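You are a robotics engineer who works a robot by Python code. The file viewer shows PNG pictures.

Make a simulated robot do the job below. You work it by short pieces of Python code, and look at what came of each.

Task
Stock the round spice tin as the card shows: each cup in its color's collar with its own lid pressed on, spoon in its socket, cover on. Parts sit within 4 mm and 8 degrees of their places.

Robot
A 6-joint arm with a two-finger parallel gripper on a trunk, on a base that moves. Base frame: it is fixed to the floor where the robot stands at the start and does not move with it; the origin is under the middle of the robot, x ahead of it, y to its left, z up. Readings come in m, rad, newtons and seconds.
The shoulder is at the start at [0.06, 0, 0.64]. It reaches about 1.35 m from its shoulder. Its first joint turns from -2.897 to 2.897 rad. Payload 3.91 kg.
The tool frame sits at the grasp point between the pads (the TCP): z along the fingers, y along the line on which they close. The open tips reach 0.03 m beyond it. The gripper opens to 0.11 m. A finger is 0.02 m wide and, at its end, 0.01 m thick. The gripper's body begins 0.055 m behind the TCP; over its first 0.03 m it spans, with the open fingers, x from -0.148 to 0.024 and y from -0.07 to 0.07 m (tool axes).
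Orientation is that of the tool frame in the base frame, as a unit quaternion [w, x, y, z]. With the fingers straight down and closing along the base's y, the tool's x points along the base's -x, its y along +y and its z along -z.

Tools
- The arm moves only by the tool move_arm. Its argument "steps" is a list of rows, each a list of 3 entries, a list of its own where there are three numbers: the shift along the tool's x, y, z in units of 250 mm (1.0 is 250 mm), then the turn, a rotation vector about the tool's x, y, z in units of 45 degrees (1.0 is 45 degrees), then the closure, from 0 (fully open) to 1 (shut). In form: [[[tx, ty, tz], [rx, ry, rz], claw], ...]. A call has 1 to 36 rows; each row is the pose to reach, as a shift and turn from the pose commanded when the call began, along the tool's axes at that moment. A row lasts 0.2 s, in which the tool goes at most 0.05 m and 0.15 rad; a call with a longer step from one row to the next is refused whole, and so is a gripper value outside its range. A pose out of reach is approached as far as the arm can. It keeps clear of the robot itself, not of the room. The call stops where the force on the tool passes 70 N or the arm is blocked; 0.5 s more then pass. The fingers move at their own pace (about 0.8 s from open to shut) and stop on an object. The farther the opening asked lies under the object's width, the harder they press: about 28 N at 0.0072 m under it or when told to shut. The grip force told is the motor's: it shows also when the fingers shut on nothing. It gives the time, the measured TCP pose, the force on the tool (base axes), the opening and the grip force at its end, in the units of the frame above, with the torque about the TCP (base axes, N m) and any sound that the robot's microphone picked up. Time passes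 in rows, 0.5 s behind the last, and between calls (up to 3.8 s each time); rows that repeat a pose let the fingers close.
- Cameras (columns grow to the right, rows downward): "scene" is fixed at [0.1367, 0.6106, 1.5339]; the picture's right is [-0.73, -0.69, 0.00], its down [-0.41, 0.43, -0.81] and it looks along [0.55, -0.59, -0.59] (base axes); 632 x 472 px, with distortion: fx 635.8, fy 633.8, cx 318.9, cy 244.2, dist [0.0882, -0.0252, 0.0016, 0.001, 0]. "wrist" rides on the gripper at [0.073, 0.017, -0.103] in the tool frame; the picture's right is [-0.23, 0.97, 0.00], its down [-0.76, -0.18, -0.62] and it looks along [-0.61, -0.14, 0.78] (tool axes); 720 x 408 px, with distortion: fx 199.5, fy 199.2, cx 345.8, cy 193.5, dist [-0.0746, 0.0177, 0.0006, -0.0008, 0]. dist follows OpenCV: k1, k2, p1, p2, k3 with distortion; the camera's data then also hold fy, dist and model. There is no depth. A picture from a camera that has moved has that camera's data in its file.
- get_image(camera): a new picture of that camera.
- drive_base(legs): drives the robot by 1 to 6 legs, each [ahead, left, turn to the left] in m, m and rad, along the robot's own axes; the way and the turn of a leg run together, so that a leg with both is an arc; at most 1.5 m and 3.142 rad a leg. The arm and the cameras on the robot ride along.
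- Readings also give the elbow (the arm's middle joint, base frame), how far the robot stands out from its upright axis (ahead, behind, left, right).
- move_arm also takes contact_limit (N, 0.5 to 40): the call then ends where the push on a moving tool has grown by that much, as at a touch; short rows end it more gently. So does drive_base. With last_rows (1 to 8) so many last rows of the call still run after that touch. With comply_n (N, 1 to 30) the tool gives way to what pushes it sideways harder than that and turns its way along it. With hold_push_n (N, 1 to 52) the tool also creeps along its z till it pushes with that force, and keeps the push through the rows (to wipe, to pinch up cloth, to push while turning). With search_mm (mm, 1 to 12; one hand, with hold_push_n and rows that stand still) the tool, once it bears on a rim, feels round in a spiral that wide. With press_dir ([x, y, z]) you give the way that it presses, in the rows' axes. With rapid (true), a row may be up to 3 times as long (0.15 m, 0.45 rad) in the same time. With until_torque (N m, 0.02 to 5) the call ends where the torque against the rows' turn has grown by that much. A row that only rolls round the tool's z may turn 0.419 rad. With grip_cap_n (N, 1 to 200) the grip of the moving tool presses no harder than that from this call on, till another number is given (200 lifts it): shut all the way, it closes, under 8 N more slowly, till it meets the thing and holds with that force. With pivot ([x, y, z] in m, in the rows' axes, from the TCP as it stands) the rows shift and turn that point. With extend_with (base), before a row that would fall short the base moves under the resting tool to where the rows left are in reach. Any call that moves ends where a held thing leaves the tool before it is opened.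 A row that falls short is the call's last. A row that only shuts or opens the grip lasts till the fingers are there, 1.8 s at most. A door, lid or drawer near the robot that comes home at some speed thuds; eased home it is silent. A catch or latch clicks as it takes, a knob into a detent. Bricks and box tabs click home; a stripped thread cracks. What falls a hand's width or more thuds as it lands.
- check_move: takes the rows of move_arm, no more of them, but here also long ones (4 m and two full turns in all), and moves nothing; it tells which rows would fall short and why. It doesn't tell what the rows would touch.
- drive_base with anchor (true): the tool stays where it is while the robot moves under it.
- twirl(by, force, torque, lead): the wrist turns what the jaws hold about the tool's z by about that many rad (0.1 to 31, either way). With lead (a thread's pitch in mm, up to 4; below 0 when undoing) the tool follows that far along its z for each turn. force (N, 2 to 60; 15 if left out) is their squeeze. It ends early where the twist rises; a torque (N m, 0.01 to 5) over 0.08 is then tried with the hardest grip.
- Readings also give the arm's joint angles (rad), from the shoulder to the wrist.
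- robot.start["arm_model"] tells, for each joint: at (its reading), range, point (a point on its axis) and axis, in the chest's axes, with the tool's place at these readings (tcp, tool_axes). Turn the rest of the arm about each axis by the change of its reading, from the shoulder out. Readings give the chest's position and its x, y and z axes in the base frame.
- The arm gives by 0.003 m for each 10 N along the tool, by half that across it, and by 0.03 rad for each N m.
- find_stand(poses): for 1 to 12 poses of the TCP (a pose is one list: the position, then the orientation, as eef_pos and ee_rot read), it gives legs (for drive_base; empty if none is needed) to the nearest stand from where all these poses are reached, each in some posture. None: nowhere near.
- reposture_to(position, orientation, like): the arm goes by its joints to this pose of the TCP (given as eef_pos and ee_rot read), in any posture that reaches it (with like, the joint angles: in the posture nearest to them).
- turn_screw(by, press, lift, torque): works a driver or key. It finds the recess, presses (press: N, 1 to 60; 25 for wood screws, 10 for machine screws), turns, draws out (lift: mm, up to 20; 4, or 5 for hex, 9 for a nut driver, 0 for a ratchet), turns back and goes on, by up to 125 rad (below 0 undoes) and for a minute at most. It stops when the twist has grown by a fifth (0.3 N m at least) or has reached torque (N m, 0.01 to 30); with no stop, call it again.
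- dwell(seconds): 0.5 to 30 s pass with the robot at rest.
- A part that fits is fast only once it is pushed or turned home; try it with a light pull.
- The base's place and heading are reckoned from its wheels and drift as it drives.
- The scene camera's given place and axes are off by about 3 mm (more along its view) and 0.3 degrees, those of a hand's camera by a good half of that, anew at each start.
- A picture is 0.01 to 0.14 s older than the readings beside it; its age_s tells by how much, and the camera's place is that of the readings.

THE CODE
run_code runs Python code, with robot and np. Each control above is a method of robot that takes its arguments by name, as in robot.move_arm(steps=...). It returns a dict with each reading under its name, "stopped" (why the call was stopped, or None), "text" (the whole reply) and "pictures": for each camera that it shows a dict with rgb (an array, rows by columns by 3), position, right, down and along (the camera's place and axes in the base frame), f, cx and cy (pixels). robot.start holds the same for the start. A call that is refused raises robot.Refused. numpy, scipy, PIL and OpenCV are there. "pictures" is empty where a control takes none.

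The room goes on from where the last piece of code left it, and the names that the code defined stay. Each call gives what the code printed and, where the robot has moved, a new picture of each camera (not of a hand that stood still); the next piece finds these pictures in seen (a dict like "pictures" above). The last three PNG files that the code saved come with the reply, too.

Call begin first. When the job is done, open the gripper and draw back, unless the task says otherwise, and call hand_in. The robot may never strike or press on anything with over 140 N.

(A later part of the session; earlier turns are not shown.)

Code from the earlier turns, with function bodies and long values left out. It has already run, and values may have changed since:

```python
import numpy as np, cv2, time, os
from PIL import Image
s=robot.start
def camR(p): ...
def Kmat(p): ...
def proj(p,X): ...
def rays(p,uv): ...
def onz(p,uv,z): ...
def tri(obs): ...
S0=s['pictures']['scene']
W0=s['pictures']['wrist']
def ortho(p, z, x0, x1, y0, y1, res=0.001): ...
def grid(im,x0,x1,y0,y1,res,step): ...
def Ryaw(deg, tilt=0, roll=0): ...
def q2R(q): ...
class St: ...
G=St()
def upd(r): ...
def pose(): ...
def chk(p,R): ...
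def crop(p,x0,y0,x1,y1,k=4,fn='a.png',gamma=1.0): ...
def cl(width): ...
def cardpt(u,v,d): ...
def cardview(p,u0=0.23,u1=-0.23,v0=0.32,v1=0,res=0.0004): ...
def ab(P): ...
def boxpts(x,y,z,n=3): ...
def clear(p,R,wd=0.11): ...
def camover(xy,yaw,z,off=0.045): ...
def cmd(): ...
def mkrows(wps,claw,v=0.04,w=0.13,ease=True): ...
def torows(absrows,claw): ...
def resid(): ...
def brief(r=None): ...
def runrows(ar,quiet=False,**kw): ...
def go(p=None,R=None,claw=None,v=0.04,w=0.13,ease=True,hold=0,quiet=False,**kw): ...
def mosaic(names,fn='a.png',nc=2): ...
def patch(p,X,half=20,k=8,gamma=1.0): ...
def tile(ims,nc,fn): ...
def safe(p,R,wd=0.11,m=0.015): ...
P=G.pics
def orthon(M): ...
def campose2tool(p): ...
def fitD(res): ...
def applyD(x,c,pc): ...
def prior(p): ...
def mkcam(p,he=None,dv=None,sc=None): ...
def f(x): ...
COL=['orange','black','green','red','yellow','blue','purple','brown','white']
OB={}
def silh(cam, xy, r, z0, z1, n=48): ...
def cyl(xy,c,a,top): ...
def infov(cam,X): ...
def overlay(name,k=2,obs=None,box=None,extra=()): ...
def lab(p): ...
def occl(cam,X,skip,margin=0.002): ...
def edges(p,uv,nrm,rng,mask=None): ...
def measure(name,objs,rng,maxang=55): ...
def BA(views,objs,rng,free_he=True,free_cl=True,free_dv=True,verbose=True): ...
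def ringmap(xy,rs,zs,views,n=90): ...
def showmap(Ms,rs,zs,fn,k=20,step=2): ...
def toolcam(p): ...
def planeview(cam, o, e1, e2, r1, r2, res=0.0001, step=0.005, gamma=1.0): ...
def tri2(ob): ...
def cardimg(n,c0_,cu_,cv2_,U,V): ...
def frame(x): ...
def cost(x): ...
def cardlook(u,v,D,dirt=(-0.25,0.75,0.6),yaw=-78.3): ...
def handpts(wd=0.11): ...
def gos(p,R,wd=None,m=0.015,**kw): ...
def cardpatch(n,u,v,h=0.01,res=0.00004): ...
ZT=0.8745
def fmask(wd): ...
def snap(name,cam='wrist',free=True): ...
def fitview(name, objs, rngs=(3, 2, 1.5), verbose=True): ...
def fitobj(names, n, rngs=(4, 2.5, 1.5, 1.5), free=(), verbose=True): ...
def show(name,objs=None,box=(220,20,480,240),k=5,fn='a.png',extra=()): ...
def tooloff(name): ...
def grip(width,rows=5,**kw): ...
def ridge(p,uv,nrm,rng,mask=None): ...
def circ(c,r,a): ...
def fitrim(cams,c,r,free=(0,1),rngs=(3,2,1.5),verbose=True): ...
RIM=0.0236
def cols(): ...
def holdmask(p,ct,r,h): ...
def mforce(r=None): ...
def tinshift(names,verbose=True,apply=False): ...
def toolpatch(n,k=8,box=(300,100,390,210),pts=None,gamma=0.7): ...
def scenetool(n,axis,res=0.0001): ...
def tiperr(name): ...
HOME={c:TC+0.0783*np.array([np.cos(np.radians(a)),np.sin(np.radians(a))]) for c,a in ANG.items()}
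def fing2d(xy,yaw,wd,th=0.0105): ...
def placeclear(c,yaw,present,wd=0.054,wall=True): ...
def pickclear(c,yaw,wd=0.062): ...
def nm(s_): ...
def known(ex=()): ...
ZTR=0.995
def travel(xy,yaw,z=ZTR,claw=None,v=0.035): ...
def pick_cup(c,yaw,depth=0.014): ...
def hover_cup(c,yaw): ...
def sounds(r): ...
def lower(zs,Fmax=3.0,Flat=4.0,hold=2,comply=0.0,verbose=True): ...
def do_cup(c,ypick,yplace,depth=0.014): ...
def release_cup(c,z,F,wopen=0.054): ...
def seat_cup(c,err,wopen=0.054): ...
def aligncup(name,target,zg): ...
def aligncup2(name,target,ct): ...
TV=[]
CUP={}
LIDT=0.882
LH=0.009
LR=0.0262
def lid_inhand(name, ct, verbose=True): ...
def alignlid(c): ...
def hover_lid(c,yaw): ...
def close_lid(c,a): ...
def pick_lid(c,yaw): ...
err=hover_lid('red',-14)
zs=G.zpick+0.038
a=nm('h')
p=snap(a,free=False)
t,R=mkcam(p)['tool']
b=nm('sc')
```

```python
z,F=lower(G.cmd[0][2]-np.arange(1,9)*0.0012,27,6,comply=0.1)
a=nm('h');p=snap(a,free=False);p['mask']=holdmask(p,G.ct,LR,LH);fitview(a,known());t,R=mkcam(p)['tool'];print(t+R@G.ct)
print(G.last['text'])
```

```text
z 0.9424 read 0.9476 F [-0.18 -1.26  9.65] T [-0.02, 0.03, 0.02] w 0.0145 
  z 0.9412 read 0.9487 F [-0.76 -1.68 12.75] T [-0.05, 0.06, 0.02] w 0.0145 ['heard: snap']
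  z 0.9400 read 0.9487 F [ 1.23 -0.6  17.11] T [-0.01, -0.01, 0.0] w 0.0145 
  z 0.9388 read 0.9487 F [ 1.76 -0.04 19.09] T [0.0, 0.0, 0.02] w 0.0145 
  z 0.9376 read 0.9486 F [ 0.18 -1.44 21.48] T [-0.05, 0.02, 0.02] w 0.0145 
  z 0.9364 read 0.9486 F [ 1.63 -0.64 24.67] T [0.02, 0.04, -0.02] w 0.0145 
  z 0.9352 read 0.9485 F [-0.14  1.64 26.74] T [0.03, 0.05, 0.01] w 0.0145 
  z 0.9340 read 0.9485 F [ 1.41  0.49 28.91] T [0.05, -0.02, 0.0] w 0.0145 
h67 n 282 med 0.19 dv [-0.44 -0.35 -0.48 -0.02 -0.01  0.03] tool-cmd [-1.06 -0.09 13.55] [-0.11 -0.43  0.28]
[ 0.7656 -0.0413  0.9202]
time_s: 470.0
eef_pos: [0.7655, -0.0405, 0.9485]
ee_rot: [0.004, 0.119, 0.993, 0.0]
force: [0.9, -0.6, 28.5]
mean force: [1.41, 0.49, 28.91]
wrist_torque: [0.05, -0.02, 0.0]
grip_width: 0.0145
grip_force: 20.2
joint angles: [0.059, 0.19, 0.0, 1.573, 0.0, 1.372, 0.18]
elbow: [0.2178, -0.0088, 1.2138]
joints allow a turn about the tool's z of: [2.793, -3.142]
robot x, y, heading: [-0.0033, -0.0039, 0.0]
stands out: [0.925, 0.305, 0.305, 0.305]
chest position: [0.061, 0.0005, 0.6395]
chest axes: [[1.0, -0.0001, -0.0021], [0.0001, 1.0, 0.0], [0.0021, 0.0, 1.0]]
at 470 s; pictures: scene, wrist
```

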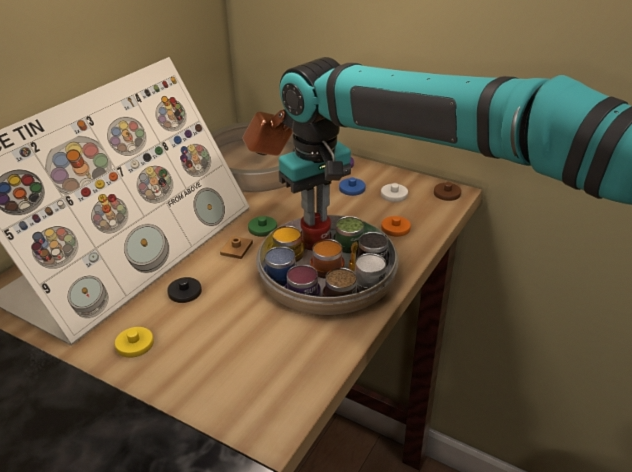

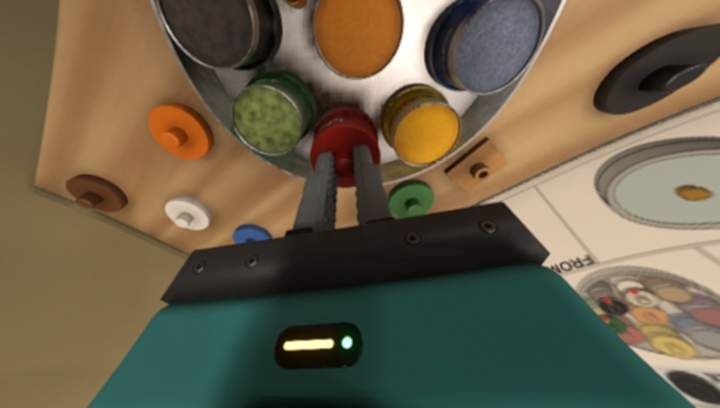

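```python
def release_lid(c,F):
    G.dxy=np.zeros(2);go(np.r_[G.cmd[0][:2],G.cmd[0][2]+(F[2]-1.5)/2150],hold=2,v=0.006)
    grip(0.026,4,quiet=True)
    go(G.cmd[0]+[0,0,0.016],v=0.008,hold=1,quiet=True)
    go(np.r_[G.cmd[0][:2],0.99],v=0.015,hold=1,quiet=True)
    n='lid_'+c;OB[n]=dict(xy=CUP[c].copy(),cls='lid',c=np.array([LR,0.9205-LH,0.9205]))
    a=nm('c');snap(a);fitview(a,known([n]));xy=fitobj(a,n,(2,1.5),verbose=False);print(c,'lid off mm',((xy-CUP[c])*1000).round(2));OB[n]['xy']=(xy+CUP[c])/2;G.a=a
def seat_lid(c,err,dz=0.0):
    G.dxy=-err*0.5 if np.linalg.norm(err)>0.0005 else np.zeros(2)
    zs=0.9205+G.ct[2]-0.001+dz
    z,F=lower(zs+np.array([0.008,0.0065,0.0055,0.0045,0.003,0.0015]),5,5,comply=0.1)
    if z is not None: print('EARLY CONTACT');return False
    heard=False
    for z in zs-np.arange(0,9)*0.0015:
        _,F=lower([z],99,6,comply=0.1)
        if heard: break
        heard='snap' in G.last['text']
        if F[2]>22 or np.hypot(*F[:2])>6: break
    heard=heard or 'snap' in G.last['text']
    if not heard: print('NO SNAP');return False
    release_lid(c,F);return True
def do_lid(c,ypick,yplace):
    pick_lid(c,ypick);err=hover_lid(c,yplace)
    if np.linalg.norm(err)>0.0012:
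        go(G.cmd[0]-np.r_[err*0.5,0.001],hold=1,quiet=True);err=alignlid(c)
    assert np.linalg.norm(err)<0.0015
    return seat_lid(c,err)
release_lid('red',F);show(G.a,box=(160,0,540,240),k=3,fn='b.png')
for y in (-60,-45,-30): print(y,clear(np.r_[OB['lid_yellow']['xy'],0.908],Ryaw(y),0.03))
ok=do_lid('yellow',-60,-14)
show(G.a,box=(160,0,540,240),k=3)
```

```text
t 471.3 p [0.7657, -0.0406, 0.9492] rpy [  0.   -0.1 -13.7] res [-0.46  0.88  2.42 -0.01 -0.11  0.33] F [0.7, -0.4, 2.4] T [0.02, -0.06, -0.02] w 0.0145 gf 20.5  ['mean force: [0.61, -0.03, 2.33]']
c68 n 407 med 0.18 dv [-0.6  -0.6   0.45 -0.03  0.01  0.06] tool-cmd [ 0.06 -0.09  0.76] [-0.03 -0.06 -0.18]
red lid off mm [ 0.35 -0.84]
-60 {'fing': (0.036, 0.647, 0.006), 'body': (0.036, 0.618, 0.086), 'copper': (0.023, 0.495, 0.091), 'cam': (0.099, 0.716, 0.121), 'wrist': (0.105, 0.59, 0.161)}
-45 {'fing': (0.037, 0.641, 0.006), 'body': (0.038, 0.604, 0.086), 'copper': (0.0, 0.503, 0.091), 'cam': (0.116, 0.709, 0.121), 'wrist': (0.101, 0.587, 0.161)}
-30 {'fing': (0.04, 0.637, 0.006), 'body': (0.044, 0.594, 0.086), 'copper': (0.0, 0.523, 0.091), 'cam': (0.131, 0.698, 0.121), 'wrist': (0.1, 0.586, 0.161)}
p69 n 32 med 0.14 dv [ 0.05  0.57 -0.14  0.01 -0.   -0.  ] tool-cmd [0.81 1.23 0.22] [-0.26 -0.    0.02]
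F [-0.07  0.41  1.87]
p70 n 27 med 0.11 dv [-0.22 -0.05  0.12 -0.    0.    0.  ] tool-cmd [-0.37  0.04  0.67] [-0.23 -0.08 -0.05]
lid in tool [ 0.36  1.64 26.56]
lid in hand [ 0.29  1.82 26.56] n 27
t 484.8 p [0.7868, 0.313, 0.9086] rpy [ -0.1  -0.2 -60. ] res [ 0.08  0.05  0.71 -0.26  0.02 -0.  ] F [-1.3, -1.6, 2.5] T [-0.03, 0.05, -0.01] w 0.0146 gf 21.5  ['mean force: [-0.2, -0.79, 2.38]']
lid in hand [ 0.64  0.55 26.56] n 29
h72 n 340 med 0.25 dv [-0.4  -0.69  0.94 -0.04  0.    0.02] tool-cmd [-0.14 -0.77  1.61] [-0.24 -0.04  0.06]
lid top [0.7768 0.0178 0.9384] err mm [-0.12 -0.88]
h73 n 332 med 0.25 dv [-0.37 -0.04 -0.1   0.01  0.01  0.01] tool-cmd [-0.35  0.34  0.35] [-0.23  0.02  0.06]
lid top [0.7767 0.0195 0.9312] err mm [-0.29  0.75]
  z 0.9541 read 0.9550 F [ 0.51 -0.09 -0.15] T [0.0, 0.02, -0.01] w 0.0146 
  z 0.9526 read 0.9532 F [0.36 0.04 0.1 ] T [-0.03, -0.01, 0.01] w 0.0146 
  z 0.9516 read 0.9519 F [-0.91 -0.34  0.23] T [-0.01, -0.01, -0.03] w 0.0146 
  z 0.9506 read 0.9519 F [-0.14  0.15  0.37] T [-0.03, 0.0, -0.01] w 0.0146 
  z 0.9491 read 0.9490 F [-1.47 -0.22  0.84] T [-0.03, 0.04, 0.02] w 0.0146 
  z 0.9476 read 0.9482 F [-0.96 -0.77  1.14] T [-0.01, 0.06, 0.01] w 0.0146 
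  z 0.9461 read 0.9480 F [-0.1  -0.24  2.74] T [0.0, 0.01, -0.01] w 0.0146 
  z 0.9446 read 0.9482 F [ 1.15 -0.27  6.32] T [-0.02, 0.0, 0.0] w 0.0146 
  z 0.9431 read 0.9481 F [-2.16  0.05  9.7 ] T [0.03, 0.04, -0.01] w 0.0146 
  z 0.9416 read 0.9481 F [-0.22 -0.52 12.34] T [0.01, -0.01, 0.02] w 0.0146 ['heard: snap']
  z 0.9401 read 0.9480 F [ 1.04 -0.09 16.99] T [-0.01, -0.06, 0.03] w 0.0146 
t 502.7 p [0.7768, 0.0169, 0.9486] rpy [ -0.2  -0.1 -14. ] res [-0.39 -1.17  1.33 -0.24 -0.09 -0.01] F [-0.8, -1.5, 2.3] T [0.03, -0.02, -0.02] w 0.0146 gf 21.0  ['mean force: [-0.67, -0.92, 3.15]']
c74 n 433 med 0.22 dv [-0.26 -0.11 -0.17 -0.05 -0.02  0.02] tool-cmd [-0.27  0.47  0.16] [-0.26 -0.05  0.05]
yellow lid off mm [ 0.5  -1.03]
at 506 s; pictures: scene, wrist, b.png, a.png
```

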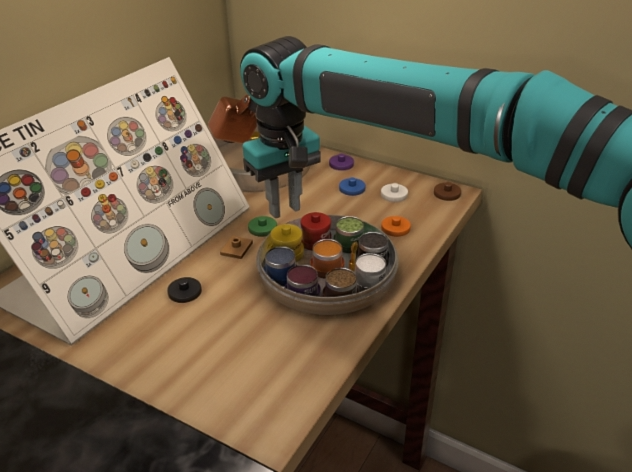

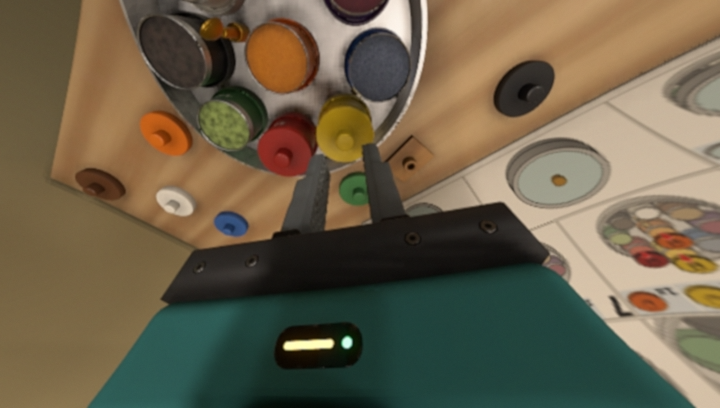

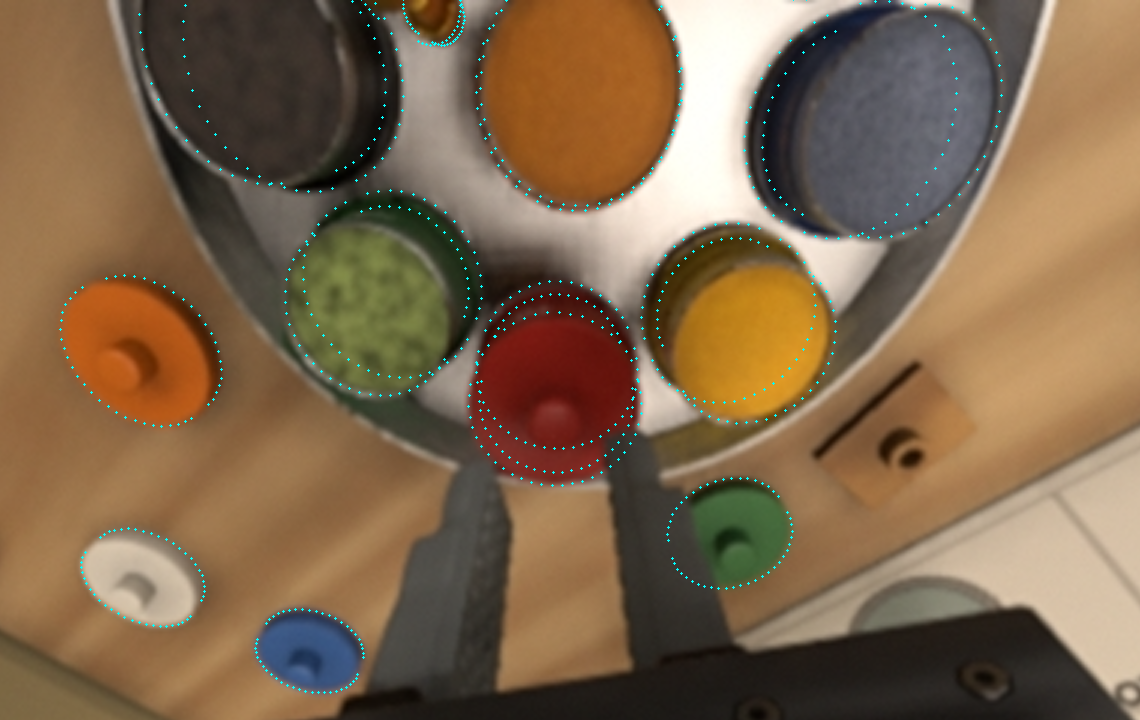

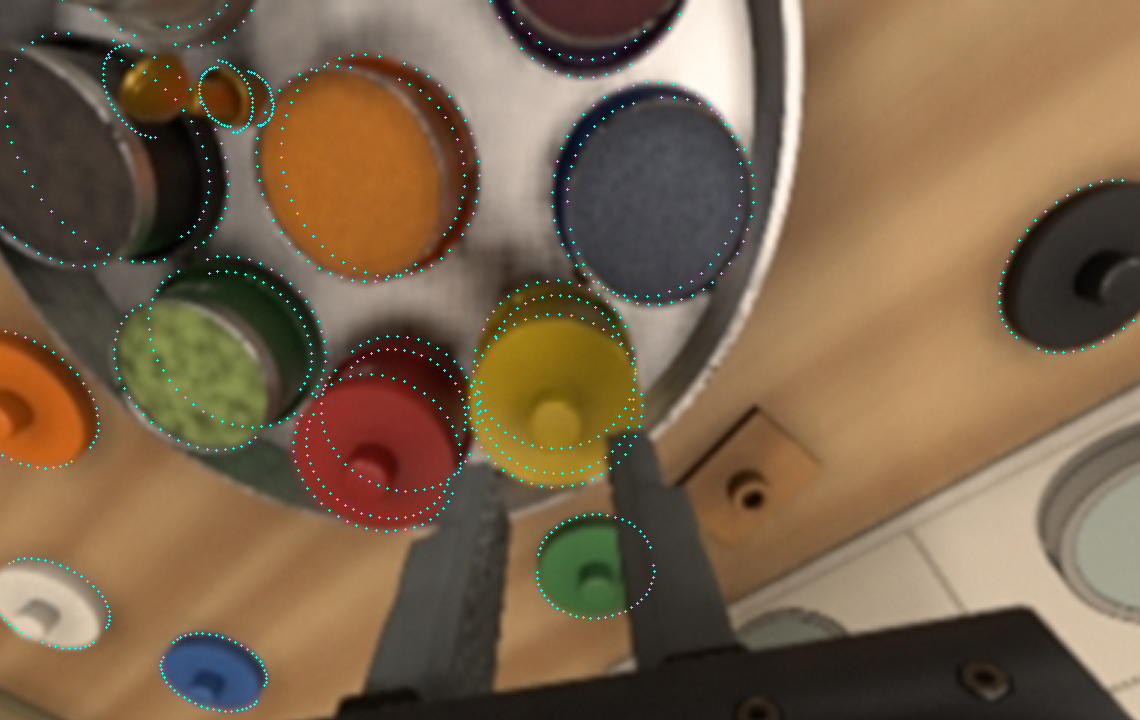

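```python
def pick_lid(c,yaw):
    n='lid_'+c;xy=OB[n]['xy'];zg=LIDT+0.0013+0.0255;R=Ryaw(yaw)
    travel(xy,yaw,claw=cl(0.03))
    gos(np.r_[xy,0.93],R,v=0.02,hold=1,quiet=True)
    a=nm('p');snap(a);fitview(a,known());off=tooloff(a);assert np.linalg.norm(off)<0.003
    tgt=np.r_[xy,zg]-off*[0.5,0.5,0.3]-R@np.array([0,0.0004,0])
    r=gos(tgt,R,v=0.008,hold=2,quiet=True);print('F',mforce());assert abs(mforce()).max()<3.5
    a=nm('p');snap(a);fitview(a,known());close_lid(c,a)
for c,y in [('orange',10),('white',30),('black',-78),('green',-78),('blue',20)]: print(c,clear(np.r_[OB['lid_'+c]['xy'],0.908],Ryaw(y),0.03))
ok=do_lid('orange',10,10)
show(G.a,box=(160,0,540,240),k=3,fn='b.png')
if ok:
    ok=do_lid('white',30,10);show(G.a,box=(160,0,540,240),k=3)
```

```text
orange {'fing': (0.228, 0.178, 0.006), 'body': (0.246, 0.134, 0.086), 'copper': (0.135, 0.158, 0.091), 'cam': (0.336, 0.203, 0.121), 'wrist': (0.283, 0.127, 0.161)}
white {'fing': (0.24, 0.074, 0.006), 'body': (0.247, 0.028, 0.086), 'copper': (0.137, 0.085, 0.091), 'cam': (0.339, 0.066, 0.121), 'wrist': (0.282, 0.029, 0.161)}
black {'fing': (0.024, 0.531, 0.006), 'body': (0.027, 0.515, 0.086), 'copper': (0.052, 0.376, 0.091), 'cam': (0.068, 0.596, 0.121), 'wrist': (0.089, 0.461, 0.161)}
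green {'fing': (0.026, 0.323, 0.006), 'body': (0.028, 0.306, 0.086), 'copper': (0.061, 0.167, 0.091), 'cam': (0.07, 0.388, 0.121), 'wrist': (0.091, 0.253, 0.161)}
blue {'fing': (0.172, 0.098, 0.006), 'body': (0.165, 0.053, 0.086), 'copper': (0.097, 0.094, 0.091), 'cam': (0.257, 0.107, 0.121), 'wrist': (0.206, 0.049, 0.161)}
p75 n 160 med 0.15 dv [-0.57 -0.19 -0.65 -0.04  0.02  0.04] tool-cmd [-1.43 -0.42 -0.6 ] [-0.04  0.02  0.  ]
F [ 0.1  -0.05  0.47]
p76 n 106 med 0.22 dv [-0.45 -0.76 -0.05 -0.07 -0.01  0.01] tool-cmd [-0.17 -1.14 -0.16] [-0.07 -0.05  0.  ]
lid in tool [ 0.4   1.45 26.81]
lid in hand [ 0.12  1.28 26.81] n 28
t 513.9 p [0.6911, -0.1727, 0.9086] rpy [ 0.  0. 10.] res [-1.04  0.64 -0.38 -0.    0.   -0.02] F [0.5, -0.3, 0.7] T [-0.01, -0.04, -0.02] w 0.0146 gf 21.0  ['mean force: [0.18, 0.1, 1.13]']
lid in hand [ 0.23  0.41 26.81] n 29
h78 n 278 med 0.22 dv [-0.55 -0.58  0.29 -0.09  0.01  0.04] tool-cmd [-0.14 -0.67  0.7 ] [-0.07  0.04 -0.02]
lid top [ 0.6998 -0.0005  0.9375] err mm [-0.16 -0.71]
h79 n 263 med 0.2 dv [ 0.28 -0.13 -0.15 -0.05 -0.02  0.04] tool-cmd [0.21 0.09 0.43] [-0.06  0.07  0.03]
lid top [0.7003 0.0007 0.9312] err mm [0.27 0.49]
  z 0.9543 read 0.9546 F [ 0.18  0.3  -0.06] T [-0.04, 0.0, 0.0] w 0.0146 
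  z 0.9528 read 0.9523 F [ 0.07 -0.4  -0.52] T [-0.06, 0.01, -0.02] w 0.0146 
  z 0.9518 read 0.9524 F [ 0.03 -0.67 -0.66] T [0.0, 0.01, 0.0] w 0.0146 
  z 0.9508 read 0.9520 F [-0.51  0.27 -0.33] T [-0.01, 0.0, -0.02] w 0.0146 
  z 0.9493 read 0.9512 F [ 0.8  -0.09  0.03] T [0.02, -0.08, -0.03] w 0.0146 
  z 0.9478 read 0.9496 F [ 0.71  0.65 -0.3 ] T [0.01, 0.01, -0.01] w 0.0146 
  z 0.9463 read 0.9492 F [ 1.3  -0.29  2.03] T [-0.01, -0.04, -0.01] w 0.0146 
  z 0.9448 read 0.9490 F [-1.33 -0.6   7.36] T [-0.03, 0.04, 0.01] w 0.0146 
  z 0.9433 read 0.9489 F [ 0.96 -0.01 10.51] T [0.0, 0.01, -0.03] w 0.0146 
  z 0.9418 read 0.9489 F [-0.08  1.53 12.37] T [0.03, 0.01, -0.02] w 0.0146 ['heard: snap']
  z 0.9403 read 0.9489 F [-0.12  2.15 17.66] T [0.06, 0.06, 0.04] w 0.0146 
t 529.9 p [0.7011, -0.0002, 0.9495] rpy [ 0.1  0.1 10. ] res [ 0.87 -0.28  1.67  0.1   0.12 -0.02] F [-0.1, 0.8, 2.4] T [0.09, 0.0, 0.01] w 0.0146 gf 21.1  ['mean force: [-0.64, 1.24, 2.86]']
c80 n 366 med 0.24 dv [-0.04  0.12  0.51 -0.04 -0.06  0.03] tool-cmd [-0.24  0.47  0.64] [0.08 0.1  0.  ]
orange lid off mm [ 0.68 -0.11]
p81 n 52 med 0.11 dv [-0.21 -0.21  0.02 -0.    0.    0.  ] tool-cmd [ 0.2  -0.64  0.12] [-0.02 -0.21 -0.03]
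F [-0.2  -0.19 -0.69]
p82 n 43 med 0.1 dv [ 0.12 -0.25  0.18 -0.   -0.01  0.01] tool-cmd [ 0.22 -0.56  0.7 ] [ 0.05 -0.17 -0.04]
lid in tool [ 0.07  0.68 27.47]
lid in hand [-0.14  1.02 27.47] n 28
t 542.1 p [0.7652, -0.2633, 0.91] rpy [ 0.1 -0.  30. ] res [ 0.85 -0.75  1.24  0.11  0.03  0.02] F [1.2, 0.2, 0.4] T [0.0, -0.01, -0.01] w 0.0148 gf 21.2  ['mean force: [-0.03, -0.04, 0.09]']
lid in hand [ 0.21  0.53 27.47] n 29
h84 n 97 med 0.21 dv [ 0.13 -0.2   0.36 -0.01 -0.01  0.02] tool-cmd [-0.04 -0.53  0.79] [-0.06 -0.14  0.17]
lid top [ 0.6242 -0.0182  0.9376] err mm [ 0.03 -0.56]
h85 n 91 med 0.2 dv [ 0.28 -0.47  0.32 -0.02 -0.01  0.02] tool-cmd [ 0.45 -0.37  0.48] [-0.08 -0.2   0.14]
lid top [ 0.6247 -0.0177  0.9313] err mm [ 0.52 -0.07]
  z 0.9550 read 0.9553 F [ 0.09 -0.21 -0.33] T [0.01, 0.01, 0.01] w 0.0147 
  z 0.9535 read 0.9538 F [-0.47 -0.26  0.05] T [0.01, -0.02, 0.02] w 0.0147 
  z 0.9525 read 0.9543 F [ 0.06 -0.08 -0.53] T [-0.02, 0.05, 0.0] w 0.0147 
  z 0.9515 read 0.9532 F [-0.23  0.19 -0.49] T [0.02, -0.02, 0.01] w 0.0147 
  z 0.9500 read 0.9525 F [ 0.11  0.55 -0.01] T [0.07, -0.02, -0.02] w 0.0147 
  z 0.9485 read 0.9487 F [-0.07 -0.04 -0.18] T [-0.01, -0.03, 0.01] w 0.0147 
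  z 0.9470 read 0.9482 F [0.14 1.31 1.58] T [0.04, -0.01, -0.02] w 0.0147 
  z 0.9455 read 0.9481 F [-0.49 -0.79  5.13] T [0.03, 0.01, -0.04] w 0.0147 
  z 0.9440 read 0.9480 F [1.4  0.09 7.68] T [0.01, 0.02, 0.01] w 0.0148 
  z 0.9425 read 0.9479 F [-1.75 -0.01 12.48] T [0.03, 0.07, 0.0] w 0.0148 ['heard: snap']
  z 0.9410 read 0.9478 F [ 0.35  0.17 15.02] T [0.03, 0.07, 0.01] w 0.0148 
t 559.8 p [0.6235, -0.0183, 0.9484] rpy [-0.  -0.3 10.2] res [-0.7  -0.69  1.15  0.03 -0.34  0.21] F [1.7, 0.6, 2.0] T [0.03, -0.06, 0.01] w 0.0148 gf 21.4  ['mean force: [1.77, 0.2, 2.25]']
c86 n 127 med 0.21 dv [-0.4   0.   -0.24 -0.02  0.03  0.04] tool-cmd [-0.79 -0.12 -0.17] [-0.06 -0.3   0.16]
white lid off mm [ 1.25 -0.83]
at 563 s; pictures: scene, wrist, b.png, a.png
```

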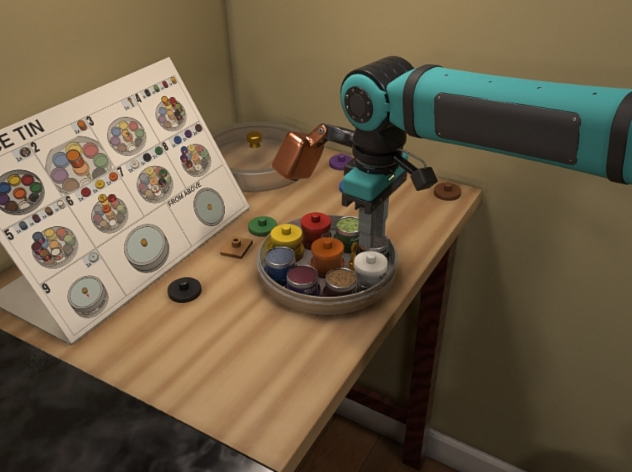

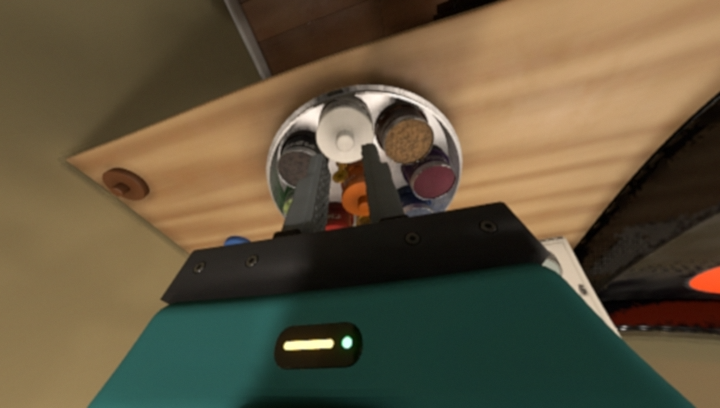

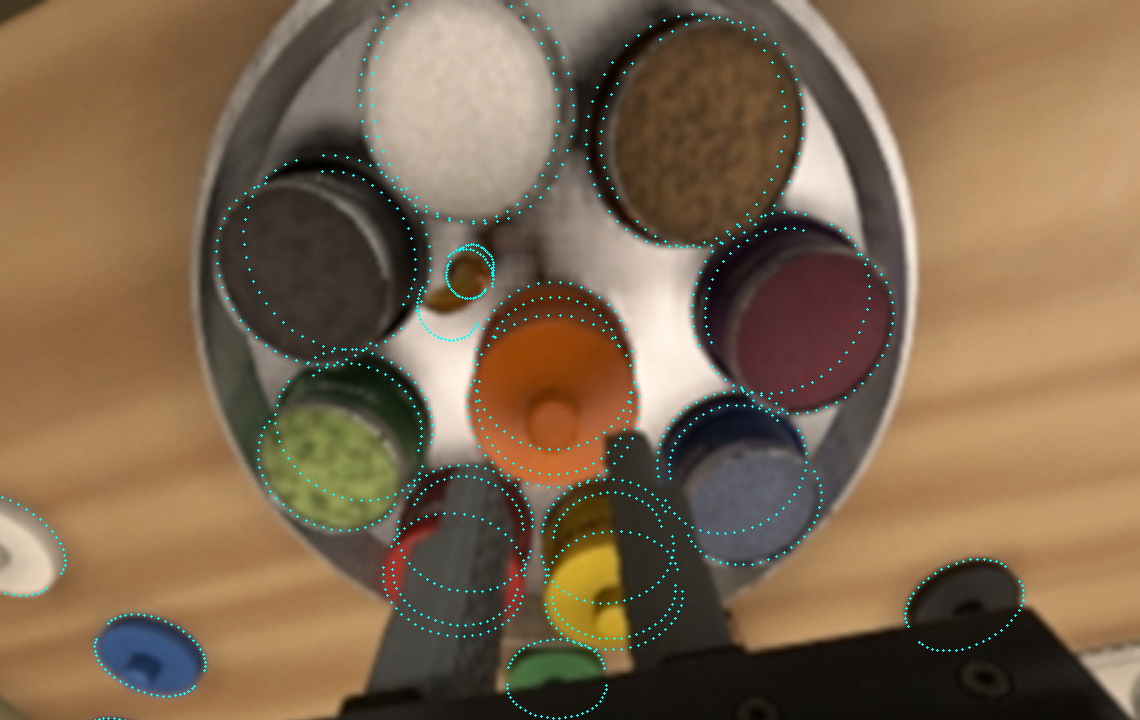

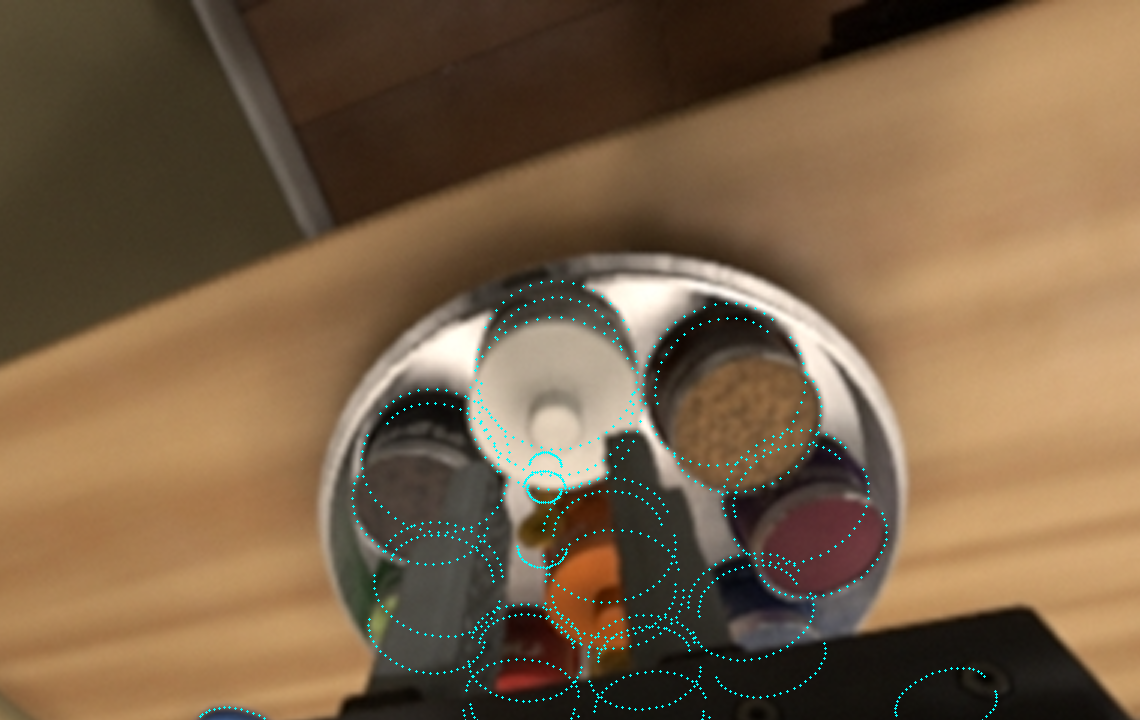

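```python
ok=do_lid('black',-78,-60)
show(G.a,box=(160,0,540,240),k=3,fn='b.png')
if ok:
    ok=do_lid('green',-78,-60);show(G.a,box=(160,0,540,240),k=3)
```

```text
p87 n 31 med 0.29 dv [-0.38  0.42  0.02  0.01  0.01  0.  ] tool-cmd [-0.83  0.92 -0.08] [-0.17 -0.03  0.01]
F [-0.53 -0.23  0.32]
p88 n 27 med 0.23 dv [-0.38 -0.12  0.24 -0.    0.01  0.  ] tool-cmd [-0.16 -0.48  0.93] [-0.19 -0.07  0.02]
lid in tool [ 1.08  0.33 27.75]
lid in hand [ 1.06  0.71 27.75] n 27
t 572.7 p [0.8299, 0.1944, 0.9104] rpy [ -0.2  -0.3 -78.1] res [ 1.8  -0.53  1.58 -0.34  0.13 -0.07] F [0.1, -0.1, -0.3] T [-0.01, 0.01, 0.0] w 0.0143 gf 20.6  ['mean force: [0.23, -0.15, -0.14]']
lid in hand [ 0.74  0.41 27.75] n 29
h90 n 310 med 0.22 dv [-0.47  0.36 -0.34 -0.04 -0.   -0.02] tool-cmd [-0.68  0.64 -0.32] [-0.02 -0.09  0.05]
lid top [ 0.658  -0.0657  0.9365] err mm [-0.64  0.63]
h91 n 304 med 0.23 dv [-0.59  0.63 -0.27 -0.03 -0.01  0.  ] tool-cmd [-0.75  0.66  0.18] [-0.01 -0.1   0.04]
lid top [ 0.6583 -0.0661  0.931 ] err mm [-0.32  0.27]
  z 0.9553 read 0.9559 F [-0.29  0.3   0.09] T [-0.01, 0.02, -0.01] w 0.0143 
  z 0.9538 read 0.9542 F [0.66 0.14 0.07] T [-0.02, -0.05, 0.0] w 0.0143 
  z 0.9528 read 0.9521 F [ 1.08 -0.06  1.07] T [-0.02, -0.05, 0.03] w 0.0143 
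  z 0.9518 read 0.9510 F [-0.26 -0.9  -0.09] T [-0.04, 0.01, 0.03] w 0.0143 
  z 0.9503 read 0.9498 F [-0.06 -0.73  0.3 ] T [-0.01, -0.01, -0.02] w 0.0143 
  z 0.9488 read 0.9497 F [-0.65  0.26  0.  ] T [0.04, 0.04, -0.04] w 0.0143 
  z 0.9473 read 0.9492 F [-0.29 -0.16  0.45] T [-0.02, 0.02, 0.0] w 0.0143 
  z 0.9458 read 0.9490 F [0.97 0.18 4.84] T [-0.02, 0.0, -0.01] w 0.0143 
  z 0.9443 read 0.9489 F [ 2.03 -0.09  7.7 ] T [-0.01, -0.05, -0.01] w 0.0143 
  z 0.9428 read 0.9475 F [ 1.92  0.22 12.47] T [-0.01, -0.04, 0.0] w 0.0143 ['heard: snap']
  z 0.9413 read 0.9474 F [-1.36  0.87 14.62] T [0.01, 0.12, 0.0] w 0.0143 
t 590.6 p [0.6594, -0.0685, 0.95] rpy [  0.    0.2 -60. ] res [ 0.   -0.96  2.64  0.16  0.04 -0.  ] F [-0.9, 1.8, 1.6] T [0.11, 0.03, -0.01] w 0.0143 gf 21.0  ['mean force: [-1.51, 1.96, 3.44]']
c92 n 326 med 0.19 dv [ 0.06  1.04 -0.06  0.02 -0.02 -0.  ] tool-cmd [0.04 1.6  0.34] [ 0.13 -0.04  0.01]
black lid off mm [ 0.18 -0.24]
p93 n 153 med 0.21 dv [ 0.41  0.32 -0.4  -0.02 -0.01 -0.02] tool-cmd [ 0.54  0.53 -0.01] [-0.15 -0.21  0.06]
F [0.23 0.6  0.66]
p94 n 83 med 0.24 dv [-0.59  0.39 -0.37 -0.01 -0.04 -0.03] tool-cmd [-1.18  0.38 -0.03] [-0.12 -0.22 -0.01]
lid in tool [-0.34  1.71 26.78]
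lid in hand [-0.27  2.2  26.78] n 28
t 601.8 p [0.867, -0.0093, 0.9098] rpy [  0.1  -0.2 -78. ] res [-0.4   0.13  1.   -0.14 -0.18  0.02] F [0.0, -0.7, 1.2] T [0.02, -0.02, -0.02] w 0.0146 gf 20.8  ['mean force: [0.41, 0.17, 0.98]']
lid in hand [-0.23  0.33 26.78] n 29
h96 n 215 med 0.16 dv [-0.02  0.6  -0.66 -0.02  0.01 -0.02] tool-cmd [ 0.36  0.44 -0.21] [-0.08  0.17 -0.23]
lid top [ 0.718  -0.0754  0.9366] err mm [0.28 0.4 ]
h97 n 223 med 0.15 dv [-0.3   0.19 -0.39 -0.04  0.01 -0.06] tool-cmd [-0.14  0.25 -0.35] [-0.04  0.19 -0.19]
lid top [ 0.7173 -0.0758  0.9304] err mm [-0.4  -0.01]
  z 0.9543 read 0.9559 F [0.71 0.04 1.08] T [0.01, -0.07, -0.01] w 0.0146 
  z 0.9528 read 0.9549 F [ 0.77 -0.6   2.26] T [-0.04, -0.13, 0.01] w 0.0146 
  z 0.9518 read 0.9525 F [ 0.53 -0.1   1.11] T [0.0, 0.0, 0.02] w 0.0146 
  z 0.9508 read 0.9521 F [-0.04  0.03 -0.35] T [0.01, 0.0, 0.01] w 0.0146 
  z 0.9493 read 0.9503 F [-0.28 -0.6   0.42] T [0.0, 0.0, 0.0] w 0.0146 
  z 0.9478 read 0.9475 F [ 0.23 -0.4  -0.06] T [-0.02, 0.01, -0.01] w 0.0146 
  z 0.9463 read 0.9474 F [1.26 0.04 2.32] T [0.01, -0.06, 0.03] w 0.0146 
  z 0.9448 read 0.9472 F [1.26 0.03 5.06] T [0.04, -0.07, 0.0] w 0.0146 
  z 0.9433 read 0.9471 F [-1.69  0.55  9.81] T [0.07, 0.05, 0.0] w 0.0146 
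  z 0.9418 read 0.9471 F [-1.17 -1.28 12.95] T [0.03, 0.06, 0.0] w 0.0146 ['heard: snap']
  z 0.9403 read 0.9471 F [ 1.55 -0.27 17.35] T [0.01, 0.01, 0.0] w 0.0146 
t 617.8 p [0.7166, -0.0756, 0.9476] rpy [  0.2  -0.  -60. ] res [-0.48  0.44 -0.05  0.04 -0.16 -0.  ] F [0.8, 0.2, 1.7] T [0.06, -0.04, -0.03] w 0.0146 gf 21.3  ['mean force: [0.65, 0.6, 2.96]']
c98 n 230 med 0.2 dv [-0.72  0.86 -0.61 -0.01  0.04 -0.05] tool-cmd [-0.84  0.88 -0.09] [ 0.02 -0.07 -0.14]
green lid off mm [ 0.08 -0.62]
at 621 s; pictures: scene, wrist, b.png, a.png
```

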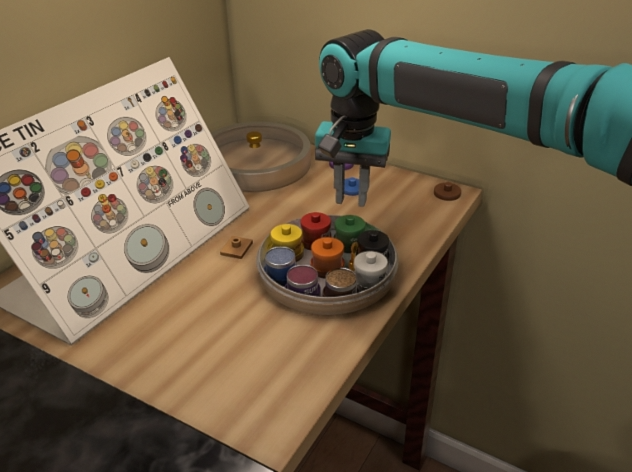

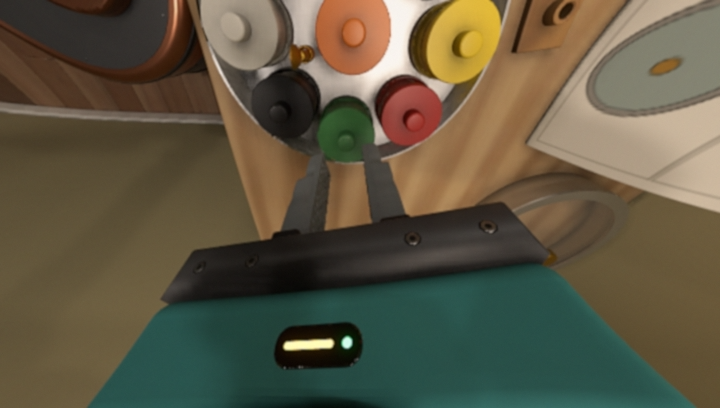

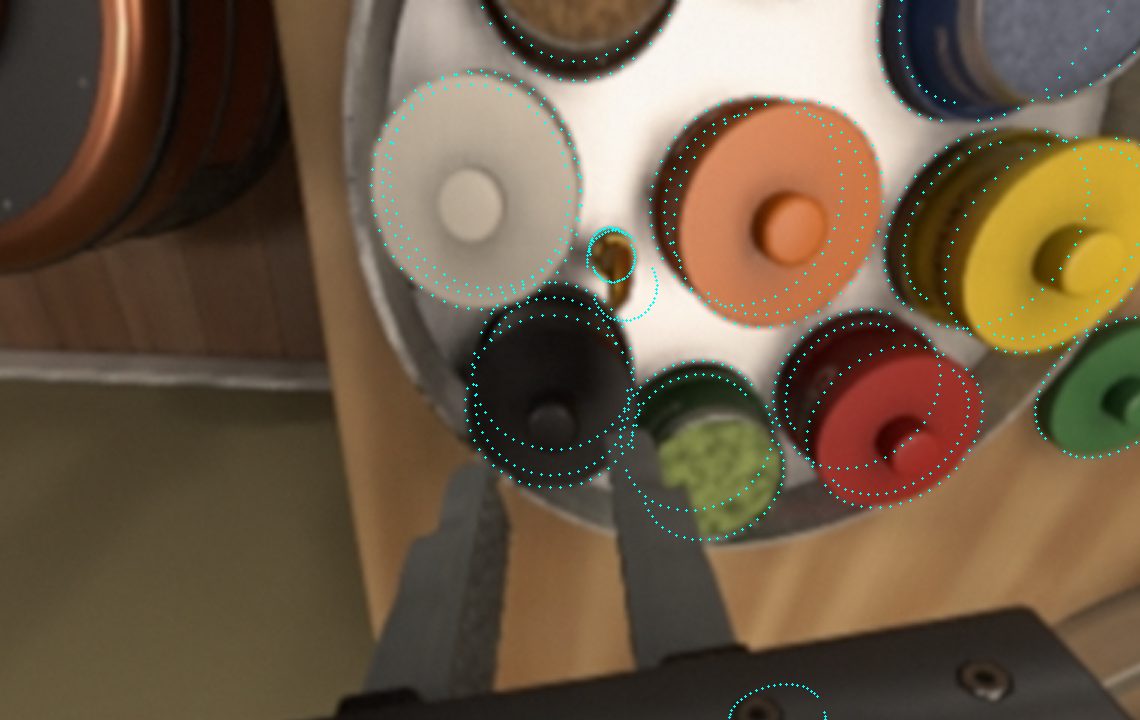

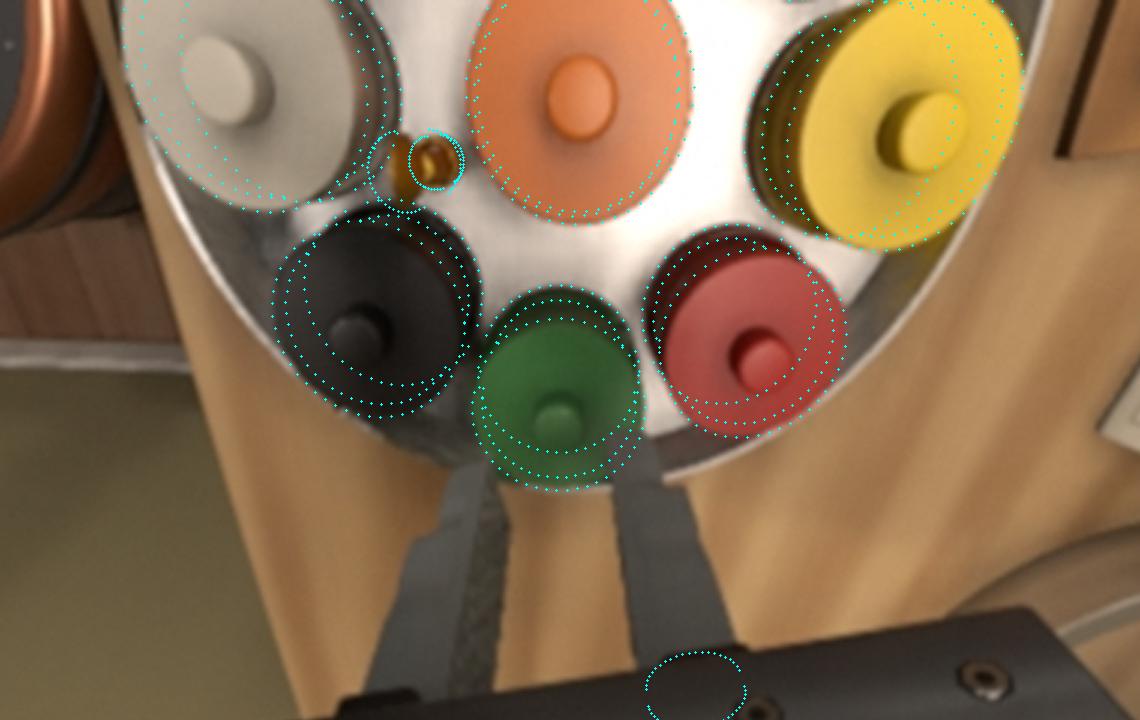

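```python
ok=do_lid('blue',20,20)
Sc=mkcam(S0);th=np.radians(11.7);ea=np.array([np.cos(th),np.sin(th),0]);eb=np.array([-np.sin(th),np.cos(th),0])
print('skirt foot',ab(onz(Sc,[(330+25/4,330+335/4),(330+290/4,330+455/4),(330+500/4,330+563/4)],0)))
print('skirt foot W0',ab(onz(mkcam(dict(W0,tcp=np.array(s['eef_pos']),R=q2R(s['ee_rot']))),[(270+198/7,0),(270+480/7,545/7)],0)))
print('table edge',ab(onz(Sc,[(481,189),(314,146)],ZT)),ab(onz(mkcam(P['h52']),[(228,23),(236,150),(243,225)],ZT)))
print('lids',ab([np.r_[OB['lid_purple']['xy'],0],np.r_[OB['lid_brown']['xy'],0]]))
ims=[]
for n,ax in [('s3',0),('s4',1)]:
    t,R=P[n]['cmd'];ims.append(planeview(mkcam(P[n]),t,R[:,ax],R[:,2],(-0.18,0.12) if ax==0 else (-0.12,0.12),(-0.32,0.06),0.0004,0.02,gamma=0.6))
Image.fromarray(np.hstack(ims)).save('a.png')
```

```text
p99 n 54 med 0.12 dv [-0.63 -0.69 -0.28 -0.02  0.02 -0.03] tool-cmd [-0.42 -0.83 -0.15] [ 0.02  0.05 -0.23]
F [0.13 0.36 0.  ]
p100 n 44 med 0.11 dv [-0.12 -0.41  0.26 -0.01 -0.   -0.02] tool-cmd [ 0.08 -0.28  0.5 ] [ 0.07  0.   -0.22]
lid in tool [ 0.33  0.34 27.34]
lid in hand [ 0.33  0.33 27.34] n 28
t 630.8 p [0.8404, -0.2237, 0.909] rpy [ 0.1 -0.  20.1] res [0.7  0.21 0.16 0.11 0.02 0.15] F [0.4, -0.1, 2.2] T [0.0, 0.0, 0.03] w 0.0147 gf 22.1  ['mean force: [-0.09, 0.31, 1.44]']
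lid in hand [ 0.31  0.4  27.34] n 29
h102 n 321 med 0.22 dv [-0.47 -0.13  0.25 -0.08  0.05  0.01] tool-cmd [-0.32 -0.21  0.58] [0.01 0.12 0.14]
lid top [0.7412 0.067  0.9374] err mm [-0.38 -0.21]
h103 n 316 med 0.21 dv [-0.01 -0.   -0.03 -0.07  0.03  0.01] tool-cmd [ 0.13 -0.17  0.07] [-0.04  0.12  0.15]
lid top [0.7419 0.0672 0.9309] err mm [ 0.3  -0.07]
  z 0.9548 read 0.9578 F [-0.38  0.04 -0.35] T [-0.03, 0.0, -0.02] w 0.0147 
  z 0.9533 read 0.9540 F [-0.01  0.   -0.01] T [0.01, -0.02, -0.01] w 0.0147 
  z 0.9523 read 0.9524 F [-0.06 -0.4   0.4 ] T [-0.03, -0.02, -0.03] w 0.0147 
  z 0.9513 read 0.9521 F [-0.13 -0.12 -0.24] T [-0.04, 0.04, -0.02] w 0.0147 
  z 0.9498 read 0.9498 F [-0.34 -0.36 -0.06] T [-0.01, 0.04, -0.01] w 0.0147 
  z 0.9483 read 0.9495 F [-1.08  0.13  0.45] T [0.02, 0.01, 0.01] w 0.0147 
  z 0.9468 read 0.9480 F [ 0.68 -0.69  2.73] T [-0.02, -0.02, 0.01] w 0.0147 
  z 0.9453 read 0.9478 F [-0.24  1.04  5.32] T [0.02, 0.0, -0.02] w 0.0147 
  z 0.9438 read 0.9477 F [ 1.43 -0.3   9.01] T [-0.02, -0.05, -0.01] w 0.0147 
  z 0.9423 read 0.9477 F [-1.66 -0.8  12.81] T [-0.01, 0.09, 0.0] w 0.0147 ['heard: snap']
  z 0.9408 read 0.9477 F [-0.95  0.94 15.15] T [0.01, 0.03, 0.0] w 0.0147 
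t 649.0 p [0.7431, 0.0672, 0.9481] rpy [ 0.2  0.1 20.2] res [0.9  0.23 0.91 0.21 0.15 0.17] F [-0.5, 1.8, 4.3] T [0.03, 0.03, 0.03] w 0.0147 gf 21.9  ['mean force: [-1.67, 1.31, 4.8]']
c104 n 336 med 0.2 dv [-0.21  0.1   0.05 -0.05  0.03  0.05] tool-cmd [-0.41  0.01  0.08] [0.13 0.13 0.16]
blue lid off mm [ 0.62 -0.85]
skirt foot [[ 0.8686 -0.5033  0.    ]
 [ 0.6569 -0.5115  0.    ]
 [ 0.5002 -0.5087  0.    ]]
skirt foot W0 [[ 0.1876 -0.5266  0.    ]
 [ 0.5786 -0.5034  0.    ]]
table edge [[ 0.5562 -0.5143  0.8745]
 [ 0.9342 -0.5007  0.8745]] [[ 0.5562 -0.5156  0.8745]
 [ 0.6854 -0.5151  0.8745]
 [ 0.8291 -0.5142  0.8745]]
lids [[ 0.8441 -0.464   0.    ]
 [ 0.6088 -0.4684  0.    ]]
at 653 s; pictures: scene, wrist, a.png
```

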